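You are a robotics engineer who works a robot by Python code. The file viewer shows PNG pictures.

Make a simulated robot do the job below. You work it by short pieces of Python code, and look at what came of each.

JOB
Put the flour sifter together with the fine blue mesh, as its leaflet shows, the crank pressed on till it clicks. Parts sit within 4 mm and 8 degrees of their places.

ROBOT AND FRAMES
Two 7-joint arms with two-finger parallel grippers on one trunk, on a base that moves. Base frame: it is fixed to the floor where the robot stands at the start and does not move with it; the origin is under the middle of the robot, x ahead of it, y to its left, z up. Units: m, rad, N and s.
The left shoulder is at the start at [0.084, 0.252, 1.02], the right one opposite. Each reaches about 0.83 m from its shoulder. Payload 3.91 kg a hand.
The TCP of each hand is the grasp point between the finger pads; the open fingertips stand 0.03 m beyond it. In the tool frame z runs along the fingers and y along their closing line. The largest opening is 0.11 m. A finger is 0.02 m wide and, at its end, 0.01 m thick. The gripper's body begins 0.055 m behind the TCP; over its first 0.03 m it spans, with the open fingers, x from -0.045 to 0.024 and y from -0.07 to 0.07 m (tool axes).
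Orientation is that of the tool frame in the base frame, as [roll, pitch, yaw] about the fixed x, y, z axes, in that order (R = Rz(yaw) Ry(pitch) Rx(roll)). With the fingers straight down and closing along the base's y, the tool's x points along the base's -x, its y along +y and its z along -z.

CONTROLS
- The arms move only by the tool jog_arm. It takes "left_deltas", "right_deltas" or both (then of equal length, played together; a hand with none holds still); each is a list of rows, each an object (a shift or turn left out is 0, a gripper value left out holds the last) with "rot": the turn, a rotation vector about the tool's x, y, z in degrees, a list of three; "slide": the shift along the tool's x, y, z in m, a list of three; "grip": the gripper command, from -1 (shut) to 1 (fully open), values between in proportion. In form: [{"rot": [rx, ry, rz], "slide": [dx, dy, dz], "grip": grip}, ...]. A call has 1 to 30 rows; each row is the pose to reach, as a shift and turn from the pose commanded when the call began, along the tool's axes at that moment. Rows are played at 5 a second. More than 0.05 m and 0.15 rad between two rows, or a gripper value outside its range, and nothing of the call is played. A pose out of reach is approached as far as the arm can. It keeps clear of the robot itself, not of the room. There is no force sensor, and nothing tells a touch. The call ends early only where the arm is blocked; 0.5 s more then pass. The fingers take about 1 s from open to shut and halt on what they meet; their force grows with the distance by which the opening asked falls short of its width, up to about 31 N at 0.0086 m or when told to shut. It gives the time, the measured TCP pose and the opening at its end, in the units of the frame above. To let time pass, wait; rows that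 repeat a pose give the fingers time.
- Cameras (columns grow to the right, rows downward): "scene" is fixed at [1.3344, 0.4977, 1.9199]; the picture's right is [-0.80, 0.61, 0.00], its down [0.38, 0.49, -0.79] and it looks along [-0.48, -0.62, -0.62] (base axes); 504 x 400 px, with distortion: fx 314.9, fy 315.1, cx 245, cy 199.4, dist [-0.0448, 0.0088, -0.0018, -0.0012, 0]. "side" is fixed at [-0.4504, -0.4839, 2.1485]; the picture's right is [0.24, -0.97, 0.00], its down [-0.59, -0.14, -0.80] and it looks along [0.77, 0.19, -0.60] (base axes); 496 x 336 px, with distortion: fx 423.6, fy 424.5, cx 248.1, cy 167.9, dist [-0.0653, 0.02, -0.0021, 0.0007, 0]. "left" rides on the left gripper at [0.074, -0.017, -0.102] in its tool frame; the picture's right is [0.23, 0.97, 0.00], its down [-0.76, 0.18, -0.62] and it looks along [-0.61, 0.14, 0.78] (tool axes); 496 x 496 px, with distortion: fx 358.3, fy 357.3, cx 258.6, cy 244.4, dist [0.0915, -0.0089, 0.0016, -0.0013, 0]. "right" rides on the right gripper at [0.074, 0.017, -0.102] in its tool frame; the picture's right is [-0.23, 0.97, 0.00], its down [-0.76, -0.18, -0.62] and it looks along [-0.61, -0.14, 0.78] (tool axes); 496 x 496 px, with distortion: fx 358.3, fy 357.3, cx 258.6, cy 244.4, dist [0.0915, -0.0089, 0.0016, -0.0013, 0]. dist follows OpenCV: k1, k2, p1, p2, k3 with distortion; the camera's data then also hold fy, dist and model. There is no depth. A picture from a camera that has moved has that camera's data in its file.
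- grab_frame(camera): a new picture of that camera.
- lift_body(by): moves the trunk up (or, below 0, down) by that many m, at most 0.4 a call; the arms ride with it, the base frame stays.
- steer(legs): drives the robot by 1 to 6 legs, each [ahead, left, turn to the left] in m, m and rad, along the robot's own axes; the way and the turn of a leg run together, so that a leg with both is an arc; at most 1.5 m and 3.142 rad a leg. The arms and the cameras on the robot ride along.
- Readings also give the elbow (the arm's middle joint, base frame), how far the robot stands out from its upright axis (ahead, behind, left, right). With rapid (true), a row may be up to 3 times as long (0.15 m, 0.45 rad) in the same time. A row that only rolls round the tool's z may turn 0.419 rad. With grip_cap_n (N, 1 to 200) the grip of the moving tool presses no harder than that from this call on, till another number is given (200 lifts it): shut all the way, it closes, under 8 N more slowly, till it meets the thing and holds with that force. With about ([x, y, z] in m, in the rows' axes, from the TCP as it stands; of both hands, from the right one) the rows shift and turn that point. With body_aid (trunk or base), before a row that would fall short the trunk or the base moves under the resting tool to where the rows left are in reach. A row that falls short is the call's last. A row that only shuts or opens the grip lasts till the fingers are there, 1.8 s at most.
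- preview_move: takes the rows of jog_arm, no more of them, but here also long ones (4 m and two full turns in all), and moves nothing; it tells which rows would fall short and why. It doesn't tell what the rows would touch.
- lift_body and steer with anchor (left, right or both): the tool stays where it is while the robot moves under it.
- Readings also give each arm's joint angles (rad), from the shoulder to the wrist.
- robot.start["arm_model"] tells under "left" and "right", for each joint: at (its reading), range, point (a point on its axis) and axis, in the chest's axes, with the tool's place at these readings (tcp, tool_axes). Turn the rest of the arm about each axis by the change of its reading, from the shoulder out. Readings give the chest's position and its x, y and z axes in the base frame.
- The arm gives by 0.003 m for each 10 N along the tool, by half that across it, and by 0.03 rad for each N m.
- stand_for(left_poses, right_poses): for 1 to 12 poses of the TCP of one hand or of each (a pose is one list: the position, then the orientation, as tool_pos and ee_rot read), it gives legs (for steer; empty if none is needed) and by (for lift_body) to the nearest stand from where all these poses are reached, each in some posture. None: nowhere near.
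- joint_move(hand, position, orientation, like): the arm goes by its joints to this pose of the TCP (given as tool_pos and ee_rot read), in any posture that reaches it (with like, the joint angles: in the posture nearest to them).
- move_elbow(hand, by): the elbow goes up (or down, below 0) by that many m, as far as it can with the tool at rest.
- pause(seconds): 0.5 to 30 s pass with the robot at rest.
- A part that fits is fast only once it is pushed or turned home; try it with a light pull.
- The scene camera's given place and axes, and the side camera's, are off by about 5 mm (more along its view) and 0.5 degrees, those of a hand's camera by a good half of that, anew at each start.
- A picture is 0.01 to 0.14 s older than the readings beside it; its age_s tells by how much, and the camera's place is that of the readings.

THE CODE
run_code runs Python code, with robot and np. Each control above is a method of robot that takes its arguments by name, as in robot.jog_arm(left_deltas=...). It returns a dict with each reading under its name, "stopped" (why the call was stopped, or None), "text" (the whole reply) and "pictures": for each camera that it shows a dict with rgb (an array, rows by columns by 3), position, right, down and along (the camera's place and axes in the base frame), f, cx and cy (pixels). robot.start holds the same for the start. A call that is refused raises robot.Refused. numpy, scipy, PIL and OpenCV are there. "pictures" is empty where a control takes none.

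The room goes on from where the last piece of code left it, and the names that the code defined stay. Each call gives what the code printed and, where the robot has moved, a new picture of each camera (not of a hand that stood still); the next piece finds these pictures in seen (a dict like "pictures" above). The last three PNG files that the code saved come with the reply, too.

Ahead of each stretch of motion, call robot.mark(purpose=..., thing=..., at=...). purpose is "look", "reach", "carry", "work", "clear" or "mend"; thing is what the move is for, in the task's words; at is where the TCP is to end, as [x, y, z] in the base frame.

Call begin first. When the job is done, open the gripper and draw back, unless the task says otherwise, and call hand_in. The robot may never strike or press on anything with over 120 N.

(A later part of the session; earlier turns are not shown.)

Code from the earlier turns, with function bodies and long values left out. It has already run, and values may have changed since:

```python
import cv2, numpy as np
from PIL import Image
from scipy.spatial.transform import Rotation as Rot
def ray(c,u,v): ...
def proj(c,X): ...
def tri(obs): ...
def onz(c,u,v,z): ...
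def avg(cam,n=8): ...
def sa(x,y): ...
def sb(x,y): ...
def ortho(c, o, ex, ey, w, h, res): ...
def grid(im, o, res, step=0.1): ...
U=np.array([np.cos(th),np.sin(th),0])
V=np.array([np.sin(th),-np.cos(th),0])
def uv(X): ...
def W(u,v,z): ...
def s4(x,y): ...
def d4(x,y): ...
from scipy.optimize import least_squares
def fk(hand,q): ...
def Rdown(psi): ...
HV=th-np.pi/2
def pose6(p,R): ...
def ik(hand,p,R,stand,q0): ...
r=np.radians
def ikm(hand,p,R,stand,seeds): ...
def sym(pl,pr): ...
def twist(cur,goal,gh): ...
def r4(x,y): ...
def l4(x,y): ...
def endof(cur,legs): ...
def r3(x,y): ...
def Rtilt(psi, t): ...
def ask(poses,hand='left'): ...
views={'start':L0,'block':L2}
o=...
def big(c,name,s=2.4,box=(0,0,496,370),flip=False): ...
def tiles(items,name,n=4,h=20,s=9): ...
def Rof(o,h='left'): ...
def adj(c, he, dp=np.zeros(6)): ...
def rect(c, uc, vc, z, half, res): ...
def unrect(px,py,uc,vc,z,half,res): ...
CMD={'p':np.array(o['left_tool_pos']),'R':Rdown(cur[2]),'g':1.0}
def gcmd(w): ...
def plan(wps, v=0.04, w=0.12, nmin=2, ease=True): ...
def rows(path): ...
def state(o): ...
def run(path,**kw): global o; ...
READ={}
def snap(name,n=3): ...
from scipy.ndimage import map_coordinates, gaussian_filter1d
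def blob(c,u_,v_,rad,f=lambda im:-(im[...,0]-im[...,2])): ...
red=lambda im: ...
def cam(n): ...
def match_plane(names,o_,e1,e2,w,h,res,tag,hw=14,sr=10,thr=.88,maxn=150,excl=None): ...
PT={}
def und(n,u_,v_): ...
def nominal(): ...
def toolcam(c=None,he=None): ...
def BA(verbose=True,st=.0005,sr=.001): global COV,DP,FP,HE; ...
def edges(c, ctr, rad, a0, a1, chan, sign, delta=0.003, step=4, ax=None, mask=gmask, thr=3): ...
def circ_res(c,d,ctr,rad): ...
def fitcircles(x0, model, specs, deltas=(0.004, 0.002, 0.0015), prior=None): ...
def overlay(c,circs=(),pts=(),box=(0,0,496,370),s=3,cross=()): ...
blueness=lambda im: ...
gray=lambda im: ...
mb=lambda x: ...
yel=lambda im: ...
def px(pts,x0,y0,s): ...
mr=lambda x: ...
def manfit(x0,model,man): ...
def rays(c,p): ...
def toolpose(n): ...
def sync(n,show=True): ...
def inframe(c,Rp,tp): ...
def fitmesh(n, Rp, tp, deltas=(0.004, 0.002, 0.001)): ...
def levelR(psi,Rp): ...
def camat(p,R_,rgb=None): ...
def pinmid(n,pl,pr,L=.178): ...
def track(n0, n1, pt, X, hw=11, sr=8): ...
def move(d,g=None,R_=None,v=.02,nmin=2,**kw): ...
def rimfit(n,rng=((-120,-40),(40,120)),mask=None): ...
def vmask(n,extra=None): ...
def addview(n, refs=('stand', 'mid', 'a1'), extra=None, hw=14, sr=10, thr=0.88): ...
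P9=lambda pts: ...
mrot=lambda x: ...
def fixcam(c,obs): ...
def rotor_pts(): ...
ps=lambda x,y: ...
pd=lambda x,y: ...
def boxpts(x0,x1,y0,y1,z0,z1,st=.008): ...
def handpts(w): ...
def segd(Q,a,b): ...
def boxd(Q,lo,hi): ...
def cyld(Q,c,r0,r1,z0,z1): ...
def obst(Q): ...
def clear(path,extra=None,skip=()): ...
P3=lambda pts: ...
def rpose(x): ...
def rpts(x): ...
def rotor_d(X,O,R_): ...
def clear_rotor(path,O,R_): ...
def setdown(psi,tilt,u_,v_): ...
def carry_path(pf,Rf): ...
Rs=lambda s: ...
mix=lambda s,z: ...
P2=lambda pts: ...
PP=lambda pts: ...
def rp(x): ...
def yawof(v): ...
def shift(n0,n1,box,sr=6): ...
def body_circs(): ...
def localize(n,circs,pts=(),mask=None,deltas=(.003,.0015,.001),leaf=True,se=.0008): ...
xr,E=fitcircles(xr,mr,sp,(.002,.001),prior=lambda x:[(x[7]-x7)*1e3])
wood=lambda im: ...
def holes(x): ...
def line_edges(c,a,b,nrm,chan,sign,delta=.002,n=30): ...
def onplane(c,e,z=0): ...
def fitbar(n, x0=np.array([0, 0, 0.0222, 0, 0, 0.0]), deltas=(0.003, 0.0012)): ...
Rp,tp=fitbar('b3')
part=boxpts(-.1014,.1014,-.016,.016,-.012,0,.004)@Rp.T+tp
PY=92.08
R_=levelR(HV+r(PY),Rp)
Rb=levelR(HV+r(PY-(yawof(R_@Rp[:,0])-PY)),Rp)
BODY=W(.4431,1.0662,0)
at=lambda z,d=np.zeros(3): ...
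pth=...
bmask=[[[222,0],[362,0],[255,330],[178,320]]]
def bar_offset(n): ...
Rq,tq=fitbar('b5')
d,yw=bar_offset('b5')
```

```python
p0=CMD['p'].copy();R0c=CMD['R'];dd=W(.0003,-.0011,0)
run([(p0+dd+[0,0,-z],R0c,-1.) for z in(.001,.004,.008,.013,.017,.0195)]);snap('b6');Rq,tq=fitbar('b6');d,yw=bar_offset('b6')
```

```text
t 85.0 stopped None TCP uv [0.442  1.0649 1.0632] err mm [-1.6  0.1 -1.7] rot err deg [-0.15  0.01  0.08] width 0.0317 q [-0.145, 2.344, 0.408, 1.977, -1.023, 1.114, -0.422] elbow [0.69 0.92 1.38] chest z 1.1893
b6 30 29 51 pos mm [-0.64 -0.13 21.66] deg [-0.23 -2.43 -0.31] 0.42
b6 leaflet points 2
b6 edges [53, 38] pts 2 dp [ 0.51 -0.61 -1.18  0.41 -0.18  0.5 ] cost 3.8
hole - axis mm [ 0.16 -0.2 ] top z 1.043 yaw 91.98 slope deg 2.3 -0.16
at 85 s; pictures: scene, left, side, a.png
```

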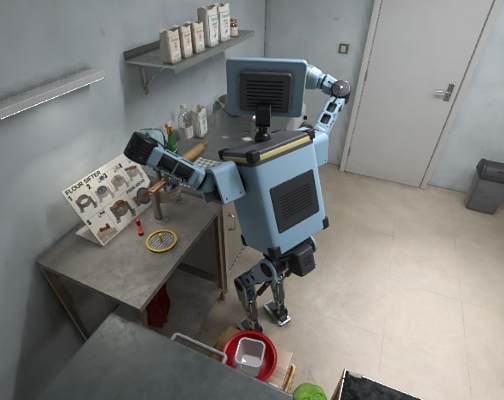

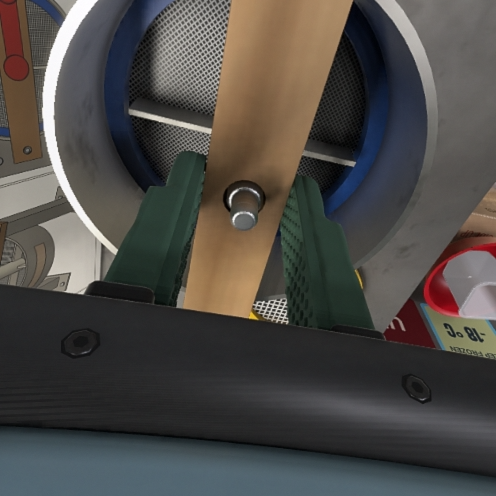

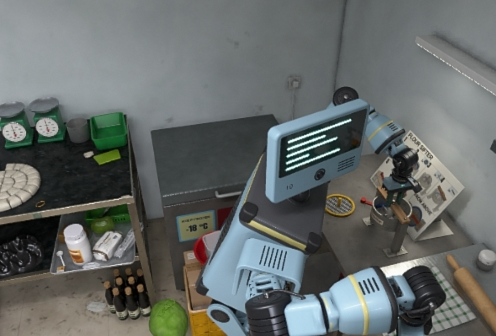

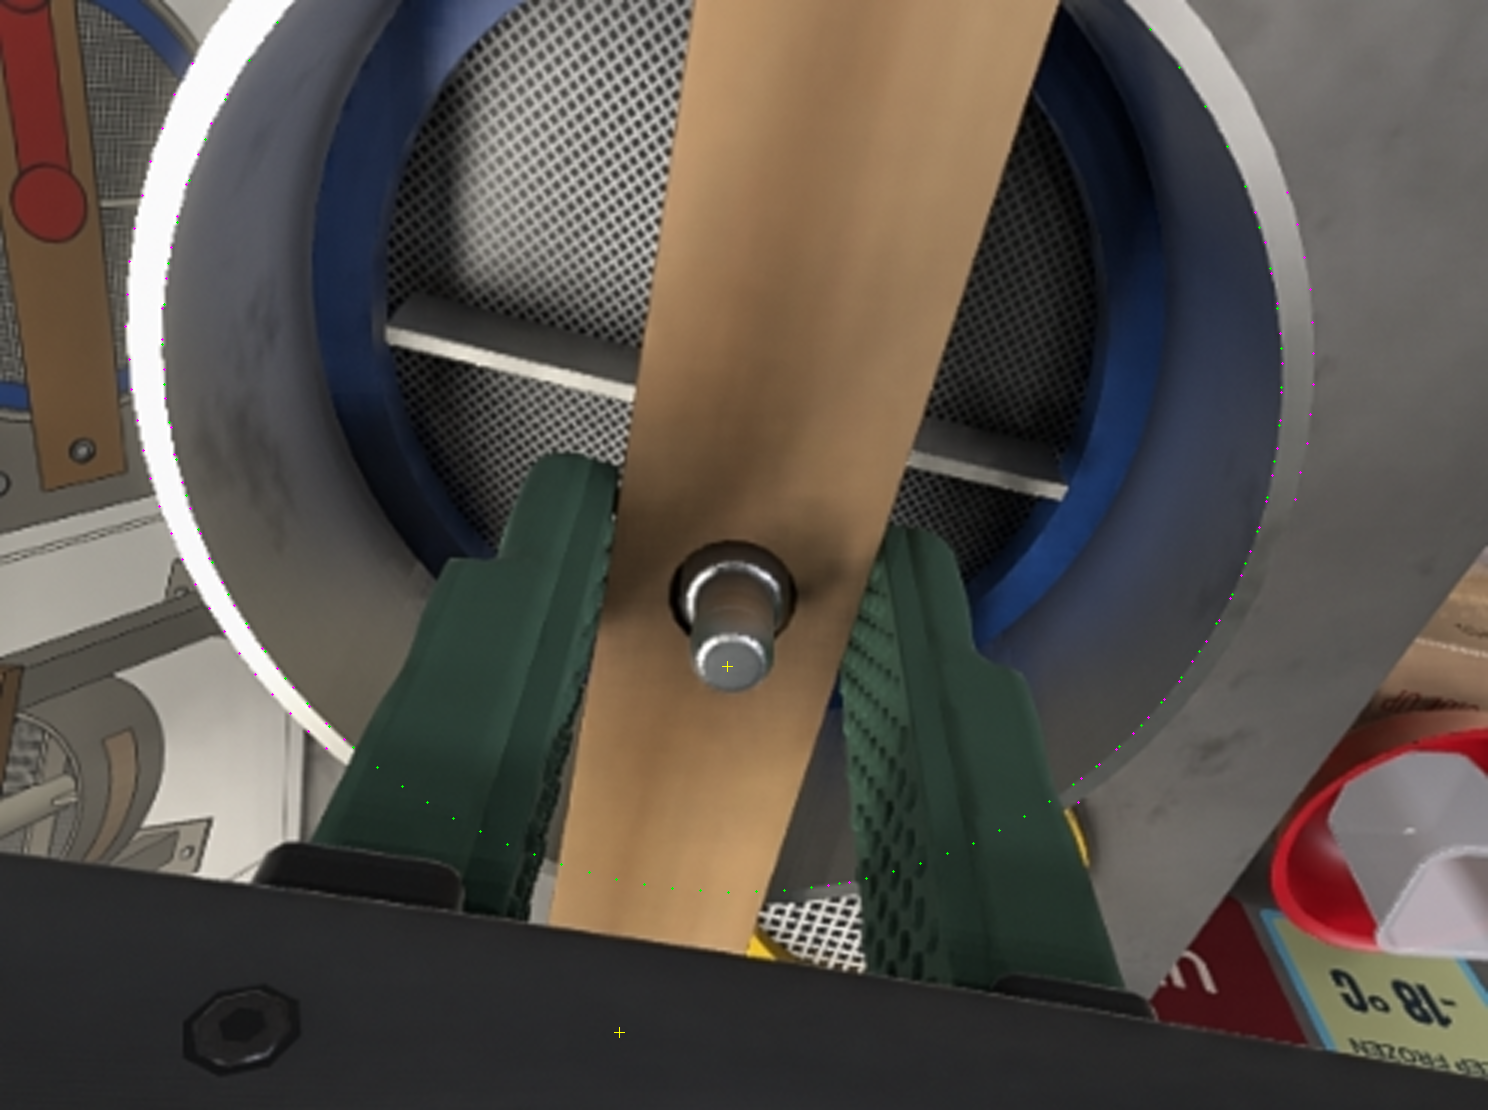

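```python
move(W(0,0,-.003),v=.002);snap('b7');Rq,tq=fitbar('b7');d,yw=bar_offset('b7')
S5=avg('scene',5);D5=avg('side',5)
Image.fromarray(np.hstack([cv2.resize(np.ascontiguousarray(S5['rgb'][160:220,135:200]),None,fx=11,fy=11,interpolation=cv2.INTER_CUBIC),cv2.resize(np.ascontiguousarray(D5['rgb'][180:240,360:425]),None,fx=11,fy=11,interpolation=cv2.INTER_CUBIC)])).save('b.png')
```

```text
t 85.7 stopped None TCP uv [0.4417 1.0652 1.0614] err mm [-1.8  0.4 -0.5] rot err deg [-0.04 -0.16  0.03] width 0.0317 q [-0.147, 2.339, 0.405, 1.983, -1.028, 1.105, -0.421] elbow [0.69 0.92 1.37] chest z 1.1893
b7 30 29 55 pos mm [-0.73 -0.11 21.65] deg [-0.24 -0.91 -0.24] 0.57
b7 leaflet points 2
b7 edges [51, 37] pts 2 dp [ 0.39 -0.55  0.88  0.34  0.79  0.6 ] cost 9.8
hole - axis mm [ 0.43 -0.2 ] top z 1.0402 yaw 92.0 slope deg 0.48 -0.11
at 86 s; pictures: scene, side, a.png, b.png
```

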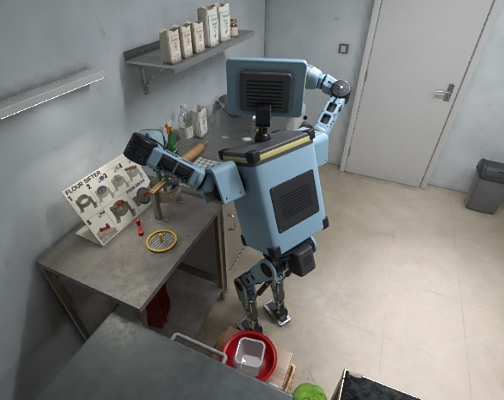

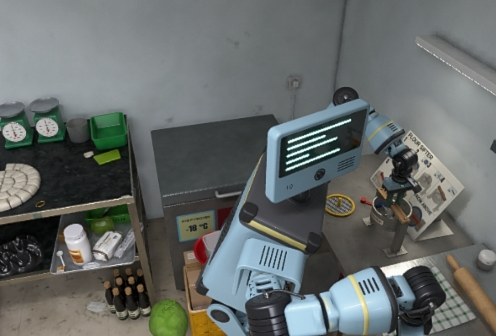

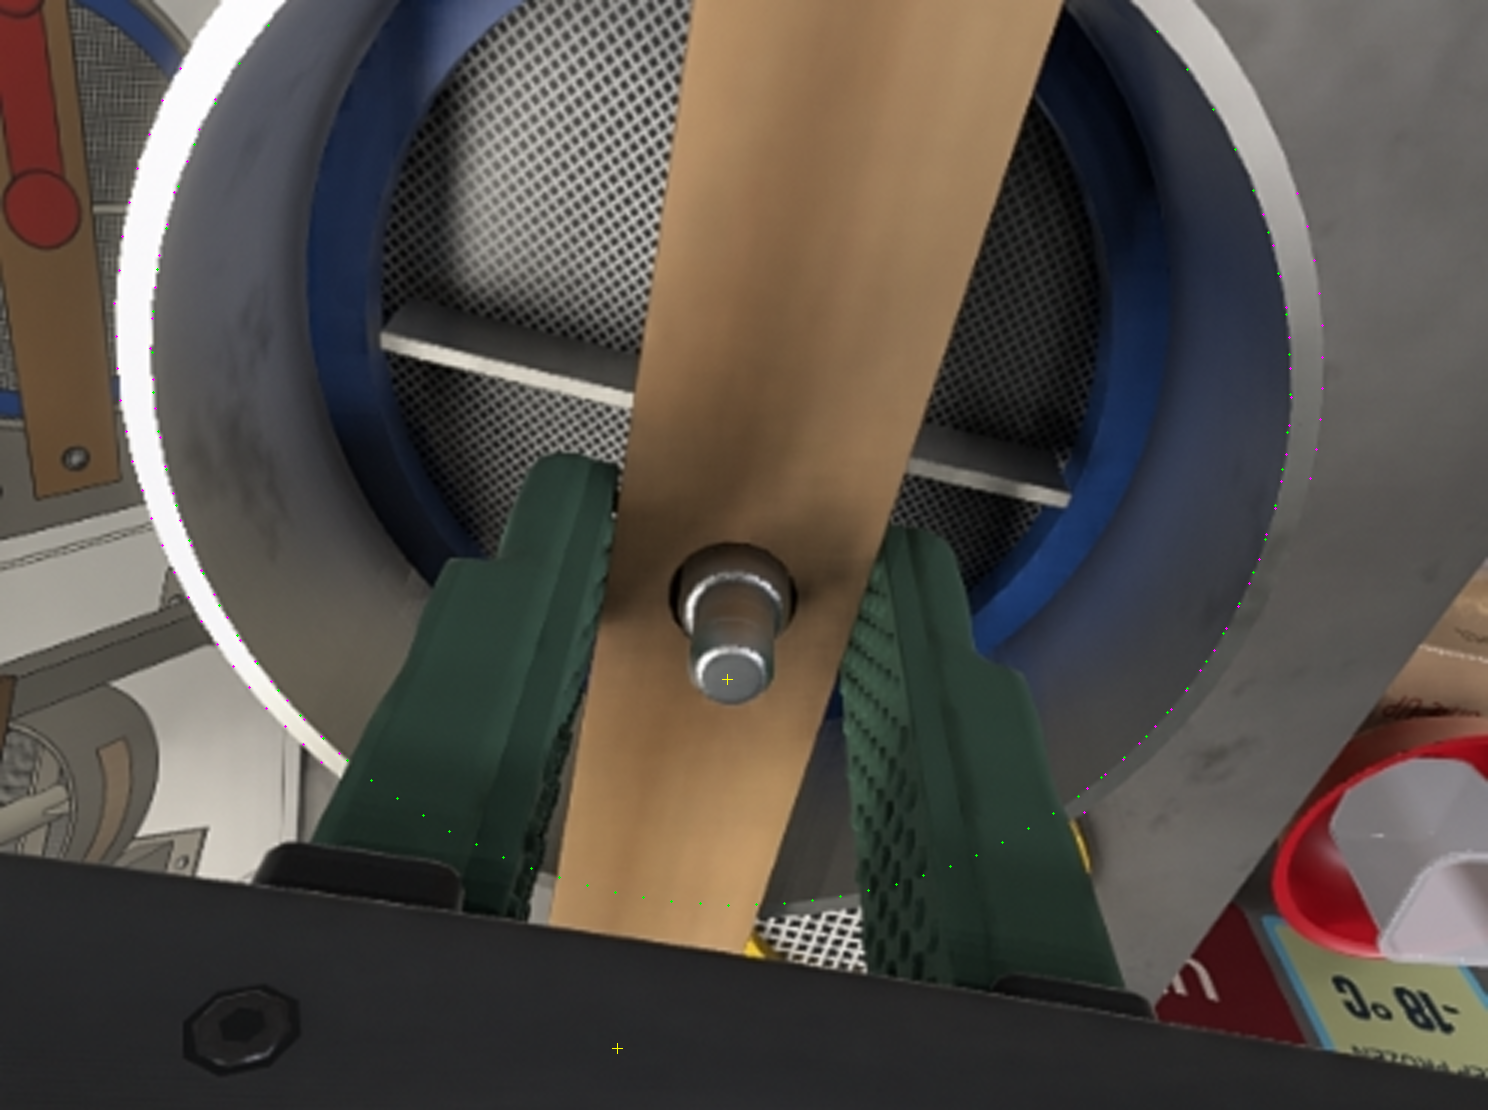

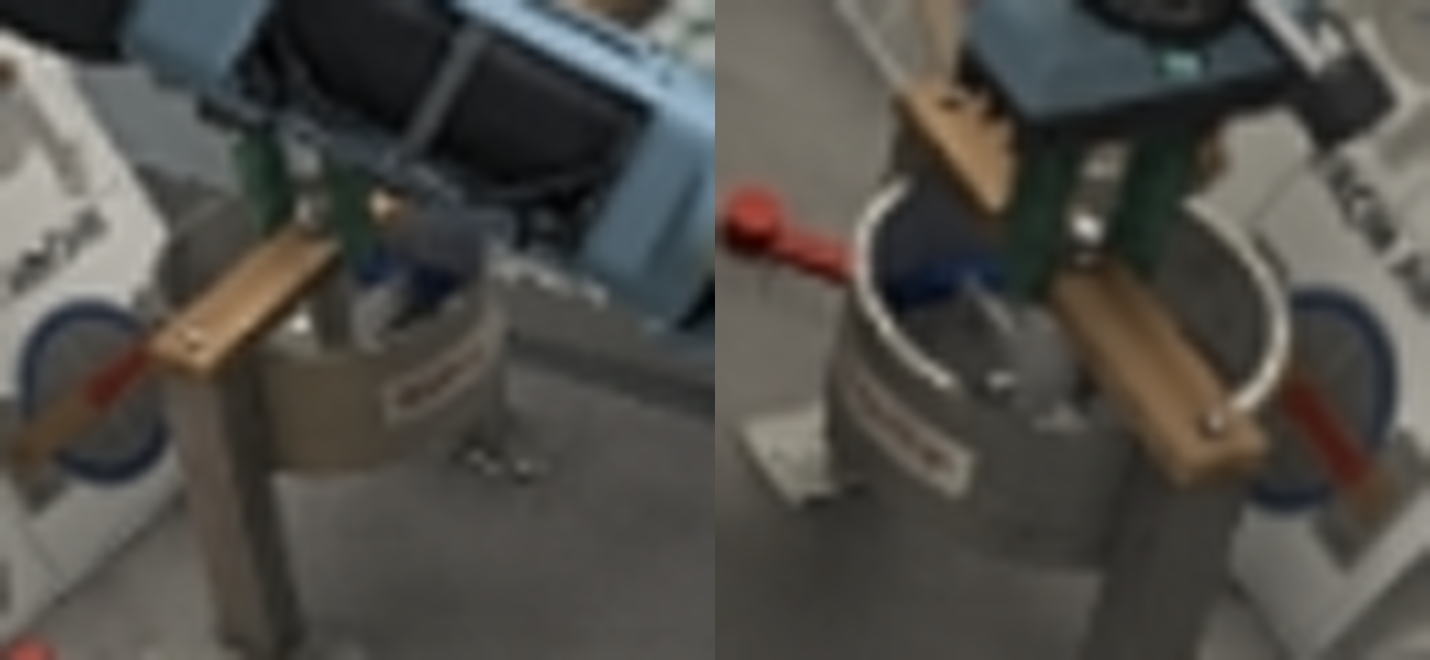

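```python
sync('b7');p0=CMD['p'].copy();R0c=CMD['R'];g5=gcmd(.052)
w=W(.462,1.066,1.128)
robot.mark(purpose="clear",thing="wooden bar",at=[float(x) for x in w])
CMD['g']=g5
pth=[(p0-[0,0,.001],R0c,gcmd(.045))]+plan([(p0+[0,0,.035],R0c,g5),(w,Rdown(HV+r(99)),gcmd(.06))],v=.025)
run(pth);snap('c0');addview('c0',refs=('b0','b4','r0','stand'),extra=bmask+[[[90,0],[400,0],[390,150],[300,260],[180,250],[100,130]]])
E=localize('c0',[(W(*xr[:3]),xr[4],-130,130,gray,1),(W(*xr[:3]),xr[3],-130,130,gray,-1)],mask=vmask('c0',[[[200,0],[320,0],[310,330],[200,320]]]))
Image.fromarray(overlay(cam('c0'),[mr(xr)['i'],(BODY+[0,0,1.04],.008)],E,cross=[PT['pinL'],BODY+[0,0,1.0585]])).save('a.png')
```

```text
cam-vs-reading mm [1.2 0.8 0.5] deg [ 0.1  -0.03  0.  ]
t 87.2 stopped None TCP uv [0.461  1.0633 1.1271] err mm [-1.  -2.7 -0.9] rot err deg [-0.24  0.15 -0.11] width 0.0601 q [0.012, 2.327, 0.394, 1.939, -0.935, 1.269, -0.386] elbow [0.7  0.89 1.39] chest z 1.1893
c0 leaflet points 19
c0 edges [49, 37] pts 19 dp [ 0.37  0.15 -0.14 -0.58  0.56 -0.  ] cost 4.7
at 87 s; pictures: scene, left, side, a.png
```

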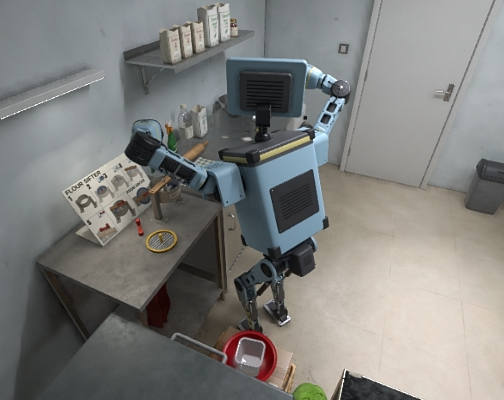

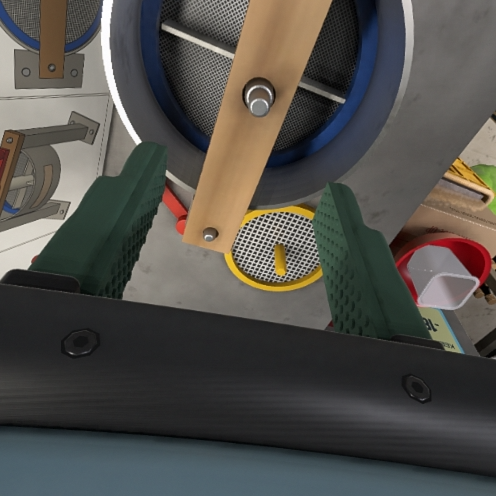

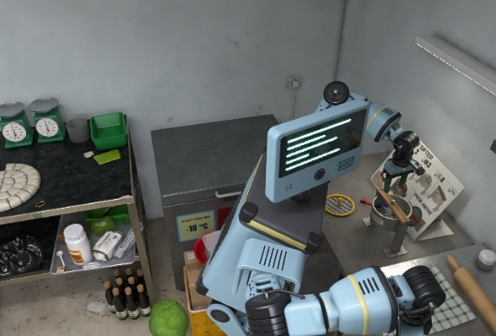

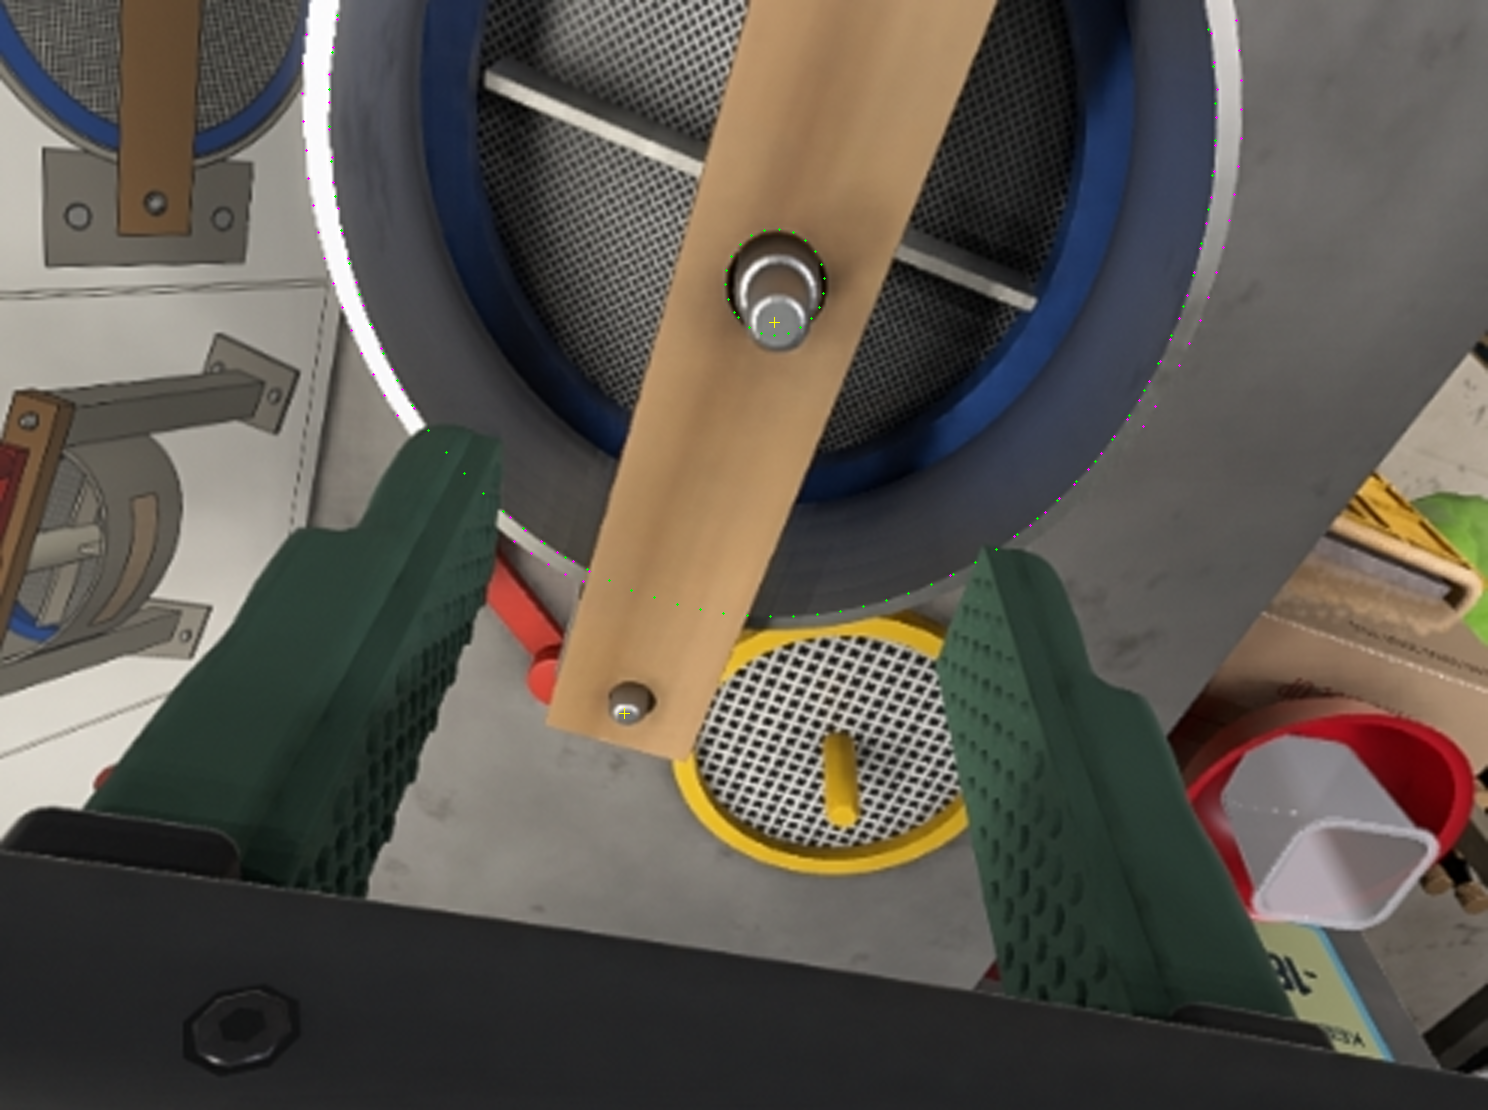

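```python
TIP=onz(cam('c0'),258.9,107.5,1.0585);print('tip',uv(TIP))
sync('c0');HUB=PT['hub'].copy();KN=PT['knob'].copy();cy=yawof(HUB-KN);print(cy,np.linalg.norm((HUB-KN)[:2]));Rk=Rdown(HV+r(cy))
robot.mark(purpose="reach",thing="crank",at=[float(HUB[0]),float(HUB[1]),0.894])
pth=plan([(W(.56,1.066,1.125),Rdown(HV+r(116)),gcmd(.06)),(W(.655,1.068,1.06),Rdown(HV+r(133)),gcmd(.06)),(np.r_[HUB[:2],.955],Rk,gcmd(.055))],v=.034);clear(pth+[(np.r_[HUB[:2],.894],Rk,gcmd(.04))])
pv=robot.preview_move(left_deltas=rows(pth+[(np.r_[HUB[:2],.894],Rk,gcmd(.04))]))['text'];print(pv)
bar_in=lambda path:print('to seated bar',round(min(boxd(np.c_[X@U,X@V,X[:,2]],[.341,1.046,1.028],[.545,1.086,1.047]).min() for p_,R2,g in path for q in handpts((g+1)/2*.11).values() for X in[q@R2.T+p_]),3))
bar_in(pth+[(np.r_[HUB[:2],.894],Rk,gcmd(.04))])
```

```text
tip [0.4431 1.0656 1.0585]
cam-vs-reading mm [ 0.6  0.5 -0.1] deg [ 0.06  0.09 -0.02]
139.82535537607288 0.06430301062670515
11 rows; clearances under 35 mm: [(('finger', 'table'), (0.004, 10)), (('finger', 'crank'), (0.008, 10)), (('finger', 'bar'), (0.015, 10)), (('finger', 'yellow'), (0.02, 10)), (('body', 'postL'), (0.023, 10))]
every row is in reach
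to seated bar 0.023
at 87 s; pictures: scene, side
```

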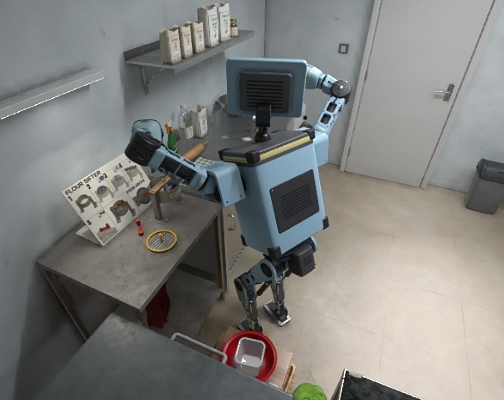

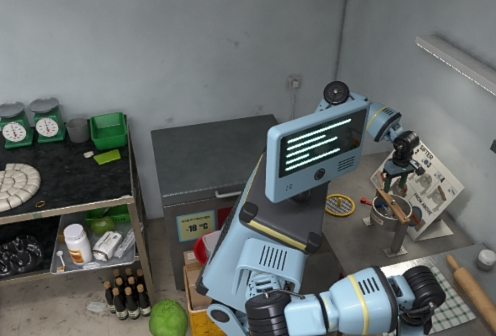

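```python
run(pth);snap('c1');c=cam('c1')
redn=lambda im:im[...,0]-im[...,1]
Image.fromarray(overlay(c,[(HUB,.0115)],cross=[HUB,KN])).save('a.png');big(c,'b.png',8,(205,0,325,150))
```

```text
t 89.9 stopped None TCP uv [0.6574 1.0703 0.9541] err mm [-0.7 -1.1 -0.9] rot err deg [0.23 0.08 0.03] width 0.0548 q [0.476, 1.881, -0.463, 1.967, -1.403, 1.127, 0.04] elbow [0.82 0.85 1.27] chest z 1.1893
at 90 s; pictures: scene, left, side, a.png, b.png
```

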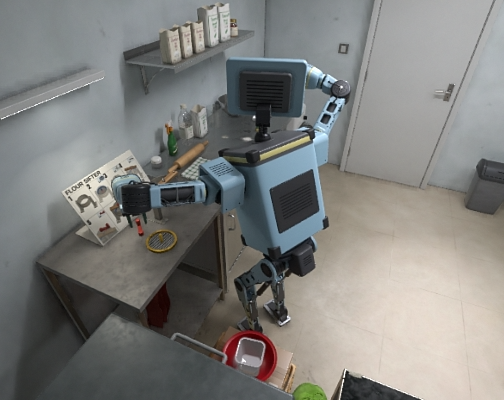

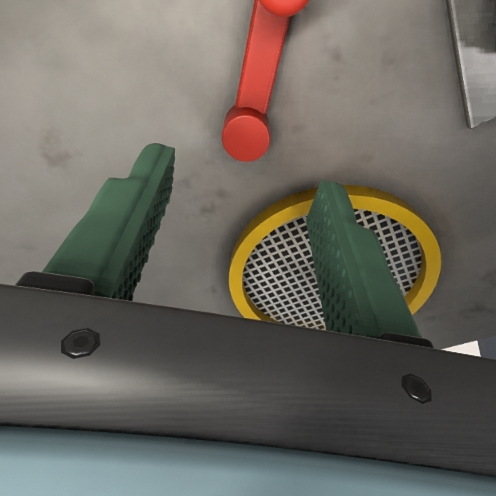

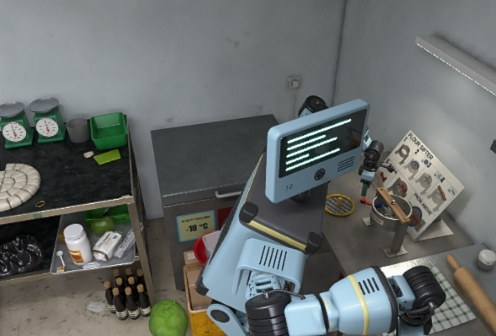

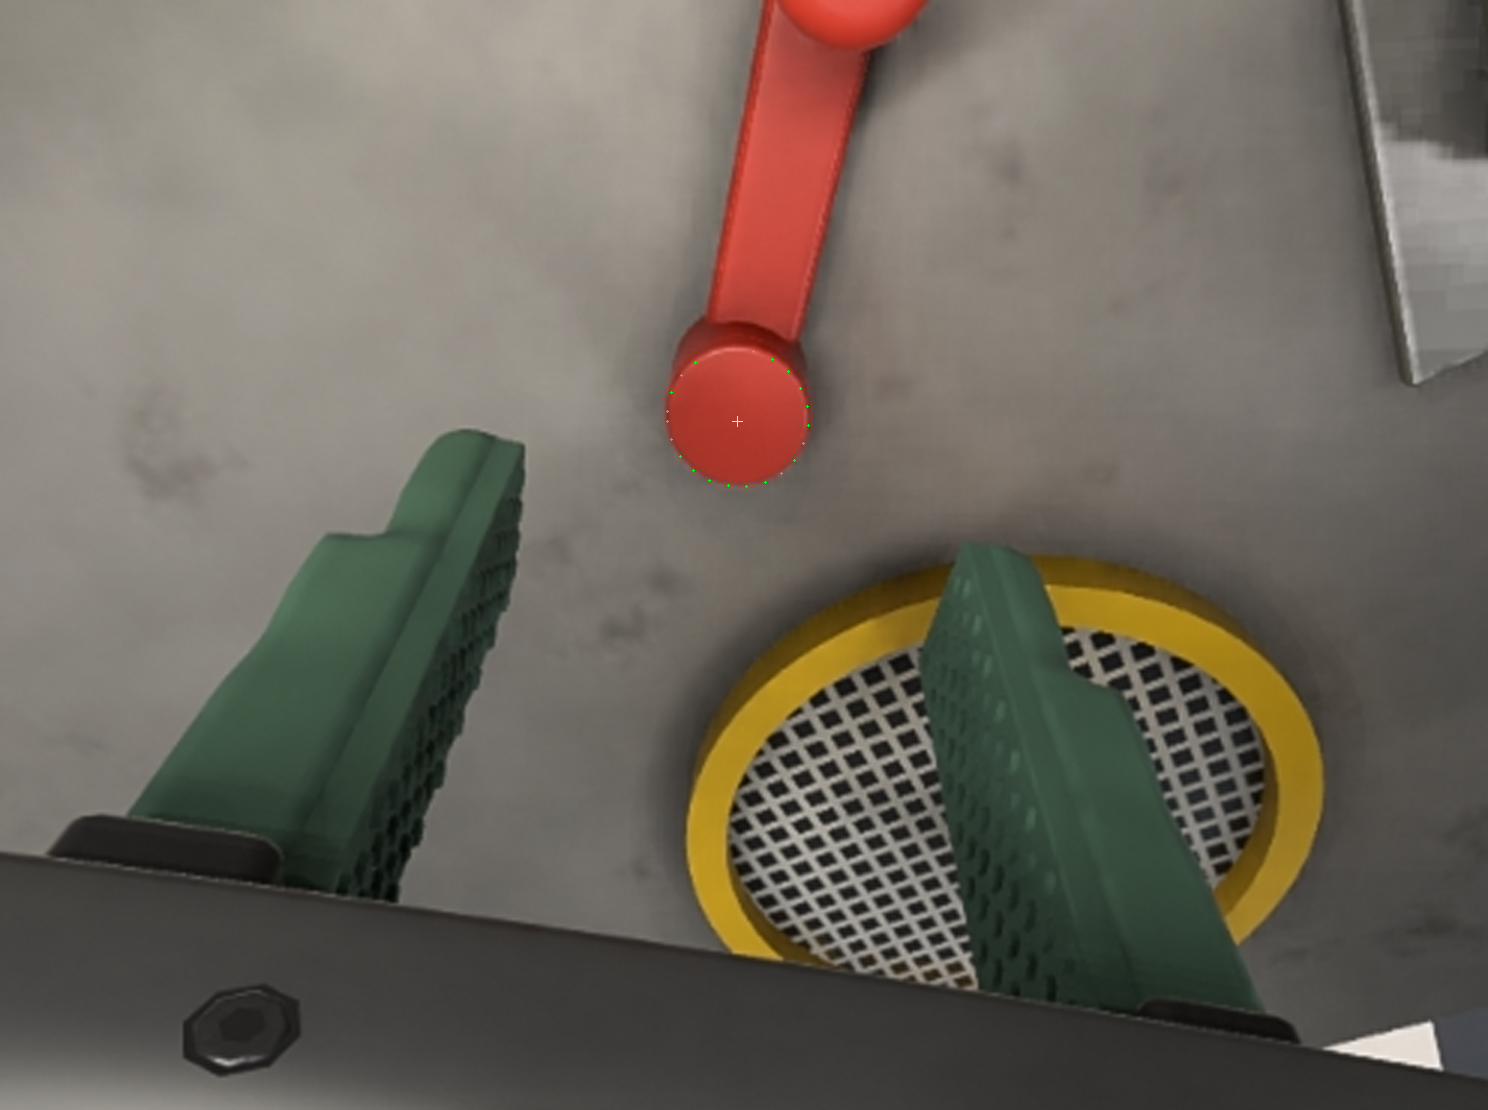

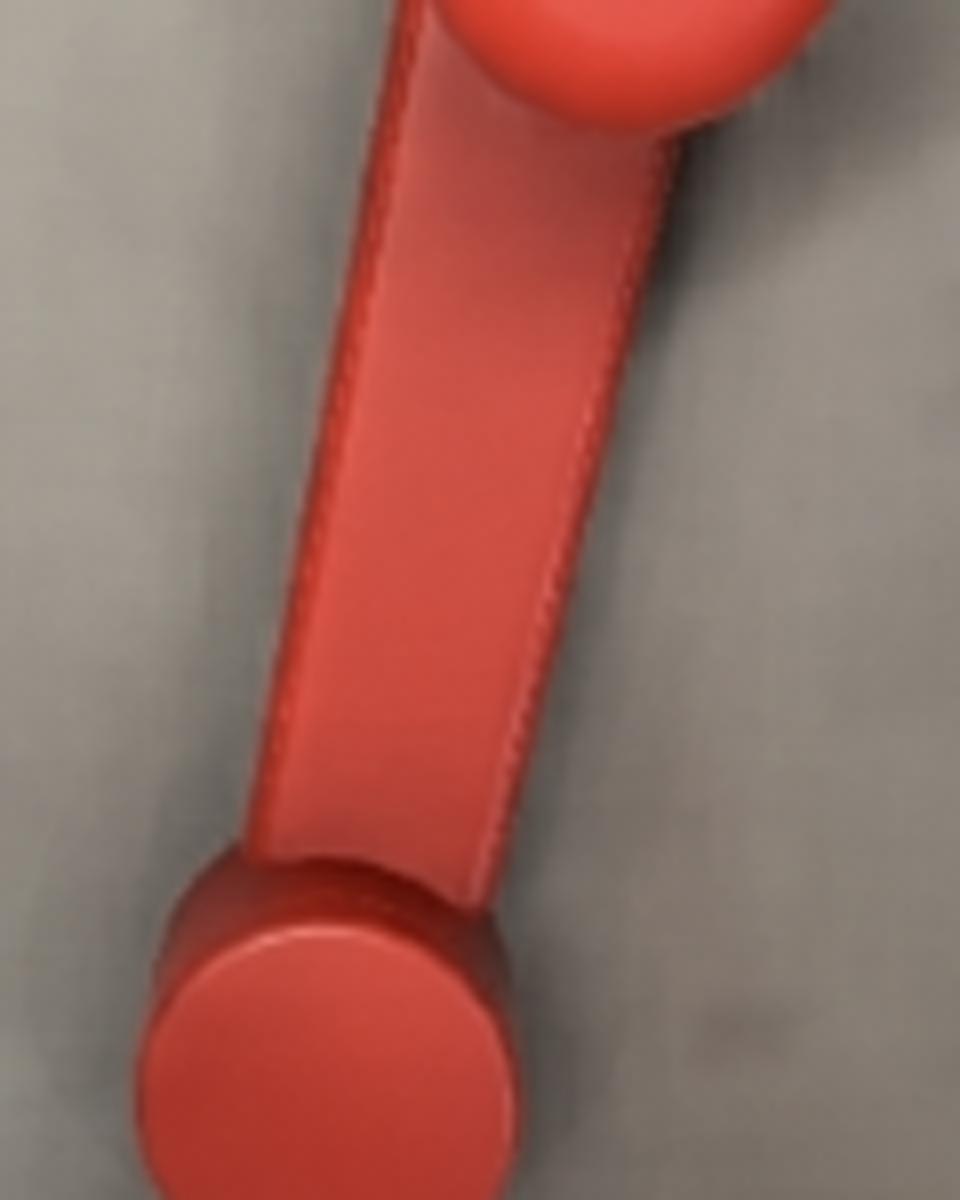

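```python
c=cam('c1');xk,E=fitcircles([*uv(HUB)[:2],.0115],lambda x:{'t':(W(x[0],x[1],.879),x[2])},[(c,'t',-95,95,redn,-1,None)],(.002,.001));print(xk)
sync('c1');gp=W(xk[0],xk[1],.894)
robot.mark(purpose="reach",thing="crank",at=[float(x) for x in gp])
run(plan([(gp+[0,0,.02],Rk,gcmd(.042)),(gp,Rk,gcmd(.036))],v=.02)+[(gp,Rk,-1.),(gp,Rk,-1.)],grip_cap_n=16);snap('c2')
if .019<o['left_gripper_width']<.026:
    robot.mark(purpose="carry",thing="crank",at=[float(TIP[0]),float(TIP[1]),1.078])
    run(plan([(gp+[0,0,.05],Rk,-1.)],v=.018));snap('c3')
    Image.fromarray(np.hstack([overlay(cam(n),box=(100,0,400,330),s=3) for n in('c2','c3')])).save('a.png')
```

```text
n [48] median mm 0.021
[0.6579 1.0718 0.0117]
cam-vs-reading mm [ 0.1  0.3 -0.5] deg [ 0.02 -0.04  0.17]
t 91.8 stopped None TCP uv [0.6574 1.074  0.8949] err mm [-0.5  2.1  0.9] rot err deg [ 0.07  0.18 -0.15] width 0.0235 q [0.374, 1.744, -0.438, 1.92, -1.555, 1.094, 0.072] elbow [0.83 0.86 1.23] chest z 1.1893
t 92.8 stopped None TCP uv [0.6576 1.0719 0.9454] err mm [-0.3  0.1  1.4] rot err deg [ 0.16  0.25 -0.15] width 0.0235 q [0.454, 1.864, -0.452, 1.955, -1.422, 1.121, 0.035] elbow [0.82 0.85 1.27] chest z 1.1893
at 93 s; pictures: scene, left, side, a.png
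```

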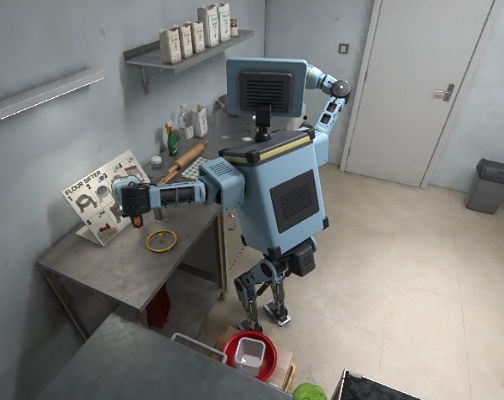

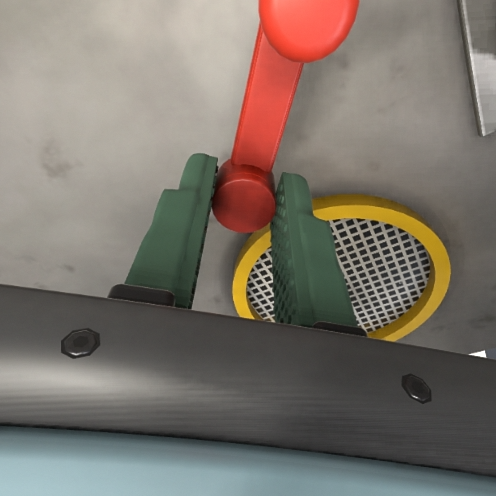

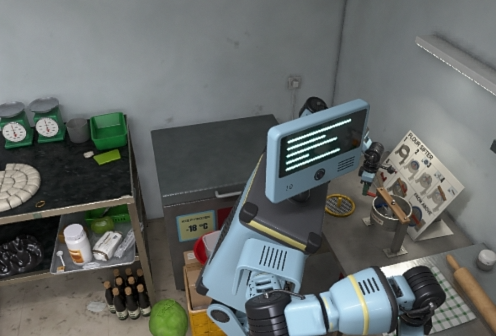

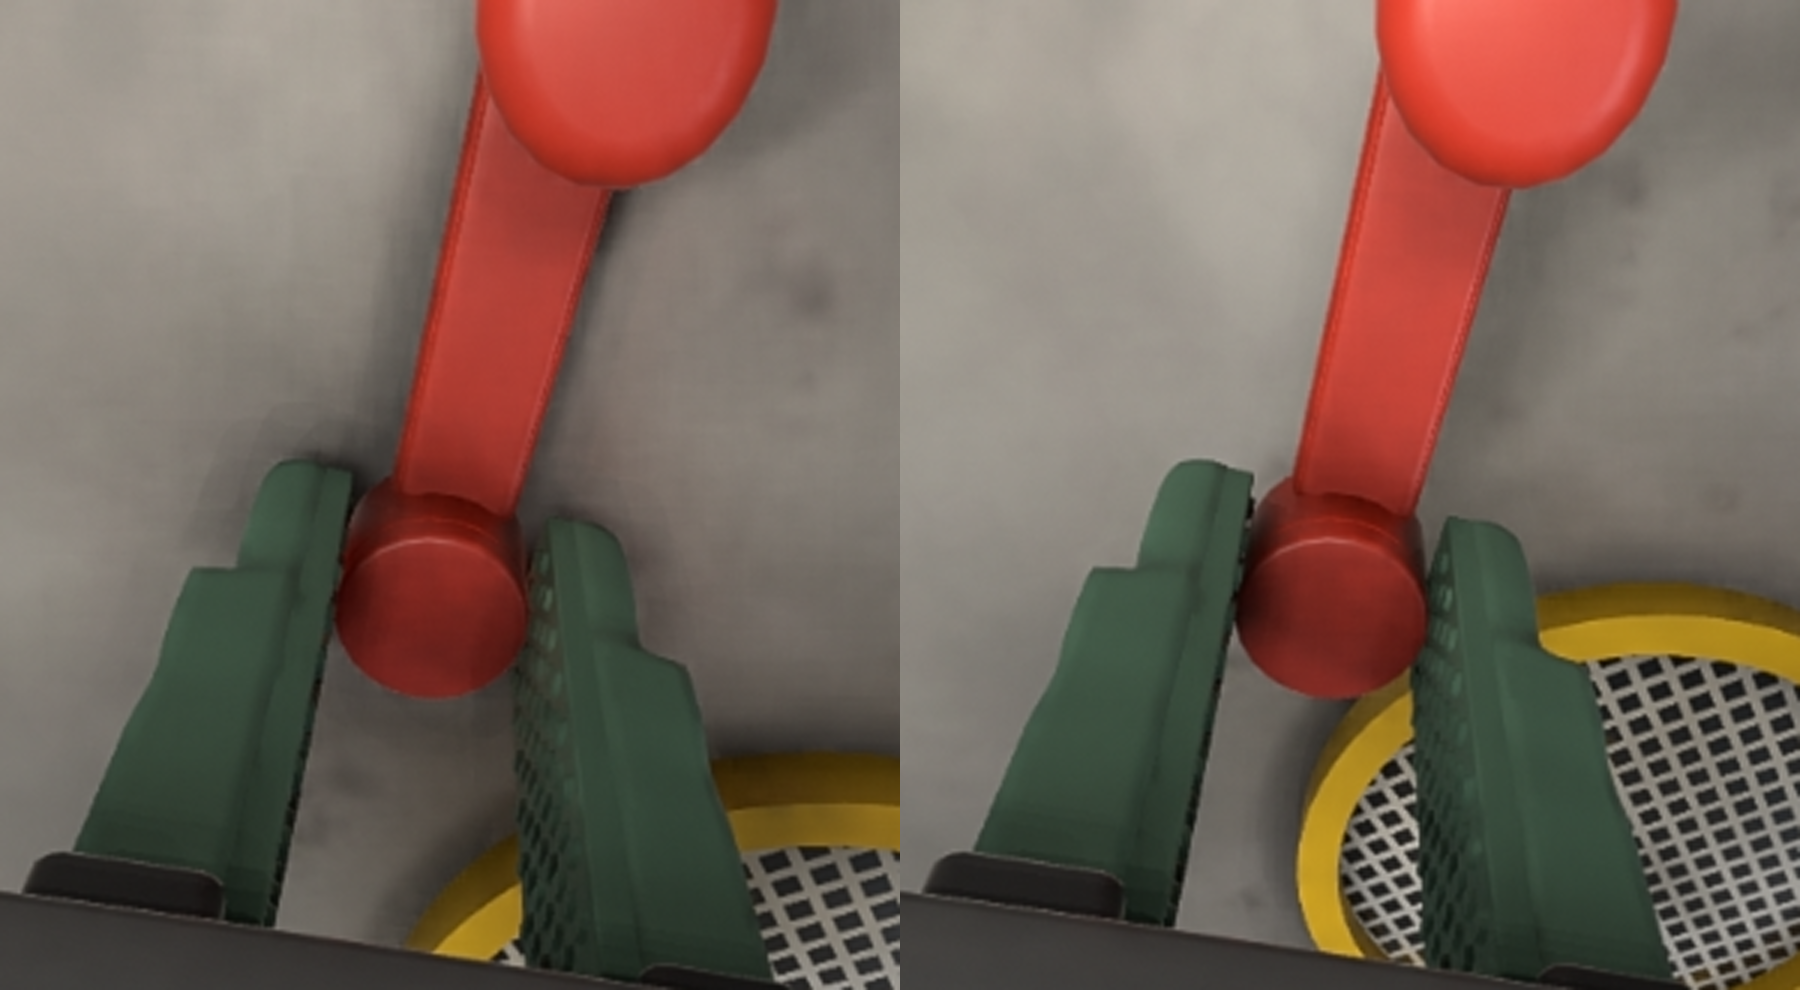

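```python
p,R_=toolpose('c2');print('hub top z in tool by readings',p[2]-.879,READ['c2'][0][2]-.879,'tilt at the grip',R_.T@[0,0,1])
n0=R_.T@np.array([0,0,1.])
def fitcrank(n,x0=np.array([0,0,.0155,0,0,0.]),deltas=(.003,.0012),sz=.001):
    # origin: centre of the hub's top; the arm runs along -x
    t=toolcam(views[n]);pose=lambda x:(np.diag([-1,1,-1.])@Rot.from_rotvec(x[3:]).as_matrix(),x[:3]);x=x0.copy();ZA=-.011
    for dl in deltas:
        c=inframe(t,*pose(x));e1=line_edges(c,[-.042,.008,ZA],[-.017,.008,ZA],[0,1,0],redn,-1,dl,15);e2=line_edges(c,[-.042,-.008,ZA],[-.017,-.008,ZA],[0,-1,0],redn,-1,dl,15);e3=edges(c,[0,0,0],xk[2],-90,90,redn,-1,dl,5,mask=None)
        def f(x):
            c=inframe(t,*pose(x));a=onplane(c,e1,ZA)[:,1];b=onplane(c,e2,ZA)[:,1];w=(a.mean()-b.mean())/2
            return np.r_[(a-w)/2e-4,(b+w)/2e-4,circ_res(c,rays(c,e3),np.zeros(3),xk[2])/2e-4,x[3]/.002,x[4]/.002,(x[2]-.0155)/sz]
        s=least_squares(f,x,loss='soft_l1',x_scale=1e-3);x=s.x
    print(n,len(e1),len(e2),len(e3),'pos mm',(x[:3]*1e3).round(2),'deg',np.degrees(x[3:]).round(2),np.median(np.abs(s.fun)).round(2));return pose(x)
fitcrank('c2');Rp,tp=fitcrank('c3')
crank_model=np.vstack([boxpts(-.075,0,-.008,.008,-.019,-.011,.004),boxpts(-.012,.012,-.012,.012,-.019,0,.004),boxpts(-.075,-.053,-.011,.011,-.011,.022,.004)]);part=crank_model@Rp.T+tp
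R_=levelR(HV+r(PY),Rp);Rb=levelR(HV+r(PY-(yawof(R_@Rp[:,0])-PY)),Rp);print(yawof(Rb@Rp[:,0]))
TAX=np.r_[TIP[:2],0];at=lambda z,d=np.zeros(3):TAX+[0,0,z]-Rb@tp+d   # z of the hub's top
sync('c3')
pth=plan([(W(.658,1.071,1.04),Rdown(HV+r(135)),-1.),(W(.63,1.069,1.115),Rdown(HV+r(122)),-1.),(W(.53,1.066,1.128),Rdown(HV+r(103)),-1.),(at(1.103,.01*U),Rb,-1.),(at(1.085),Rb,-1.)],v=.028,w=.1)
clear(pth,part,skip=('bar','crank'));bar_in(pth);print(robot.preview_move(left_deltas=rows(pth))['text'])
print('crank to shaft and bar',[round(float(min(cyld(Q,[.4431,1.066],0,.007,1.0,1.0585).min(),boxd(Q,[.341,1.046,1.028],[.545,1.086,1.047]).min())),3) for p_,R2,g in pth for X in[part@R2.T+p_] for Q in[np.c_[X@U,X@V,X[:,2]]]])
```

```text
hub top z in tool by readings 0.016500296374032053 0.015900000000000025 tilt at the grip [-0.0017 -0.0015 -1.    ]
c2 15 15 37 pos mm [-0.1  -0.18 15.46] deg [ 0.   -0.   -0.78] 0.15
c3 15 15 37 pos mm [-0.31 -0.13 15.78] deg [-0.01 -0.01 -0.71] 0.2
92.08000000000001
cam-vs-reading mm [1.2 2.5 0.4] deg [-0.17 -0.15  0.03]
14 rows; clearances under 35 mm: [(('part', 'postR'), (0.021, 13)), (('body', 'postL'), (0.03, 0))]
to seated bar 0.024
every row is in reach
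crank to shaft and bar [0.088, 0.074, 0.063, 0.06, 0.049, 0.041, 0.039, 0.042, 0.045, 0.035, 0.033, 0.03, 0.025, 0.007]
at 93 s; pictures: scene, side
```

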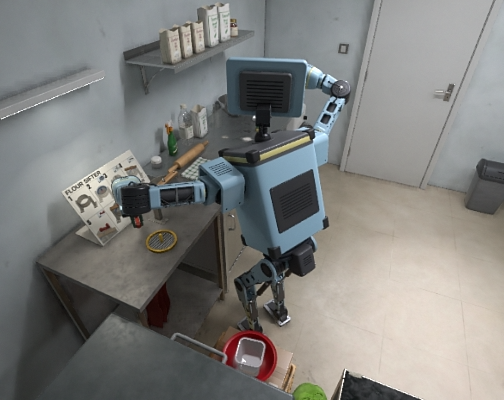

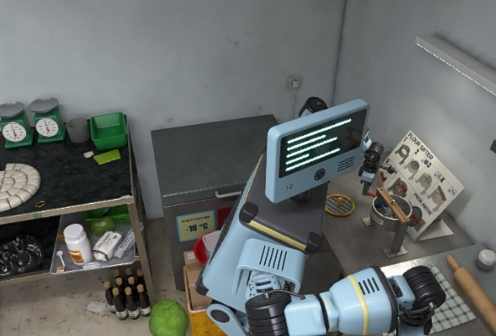

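```python
robot.mark(purpose="carry",thing="crank",at=[float(x) for x in at(1.063)])
run(pth);snap('c4')
def crank_offset(n,sz=.001):
    global Rq,tq,p,R_
    Rq,tq=fitcrank(n,sz=sz)
    addview(n,refs=('c0','b4','b0','r0'),extra=bmask+[[[40,0],[460,0],[440,190],[330,330],[170,300],[70,190]]])
    E=localize(n,[(W(*xr[:3]),xr[4],-130,130,gray,1),(W(*xr[:3]),xr[3],-130,130,gray,-1)],mask=vmask(n,bmask))
    p,R_=toolpose(n);d=uv(p+R_@(tq-.019*Rq[:,2])-TAX);a=R_@Rq[:,0];print('bore - tip mm',(d[:2]*1e3).round(2),'underside z',d[2].round(4),'yaw',yawof(a).round(2),'TCP',uv(p))
    Image.fromarray(overlay(cam(n),[mr(xr)['i'],(p+R_@tq,xk[2])],E,cross=[PT['pinL']])).save('a.png');return d
d=crank_offset('c4')
```

```text
t 96.2 stopped None TCP uv [0.4433 1.0632 1.0998] err mm [ 0.5 -2.3 -1. ] rot err deg [-0.29 -0.27  0.25] width 0.0235 q [-0.075, 2.346, 0.429, 1.957, -0.969, 1.196, -0.433] elbow [0.69 0.9  1.39] chest z 1.1893
c4 15 15 36 pos mm [-0.06 -0.25 15.31] deg [ 0.01 -0.   -0.91] 0.15
c4 leaflet points 12
c4 edges [56, 41] pts 12 dp [ 1.27 -0.38 -0.08  0.02 -0.51 -0.27] cost 3.4
bore - tip mm [ 0.05 -1.69] underside z 1.0659 yaw 92.17 TCP [0.4432 1.0636 1.1002]
at 96 s; pictures: scene, left, side, a.png
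```

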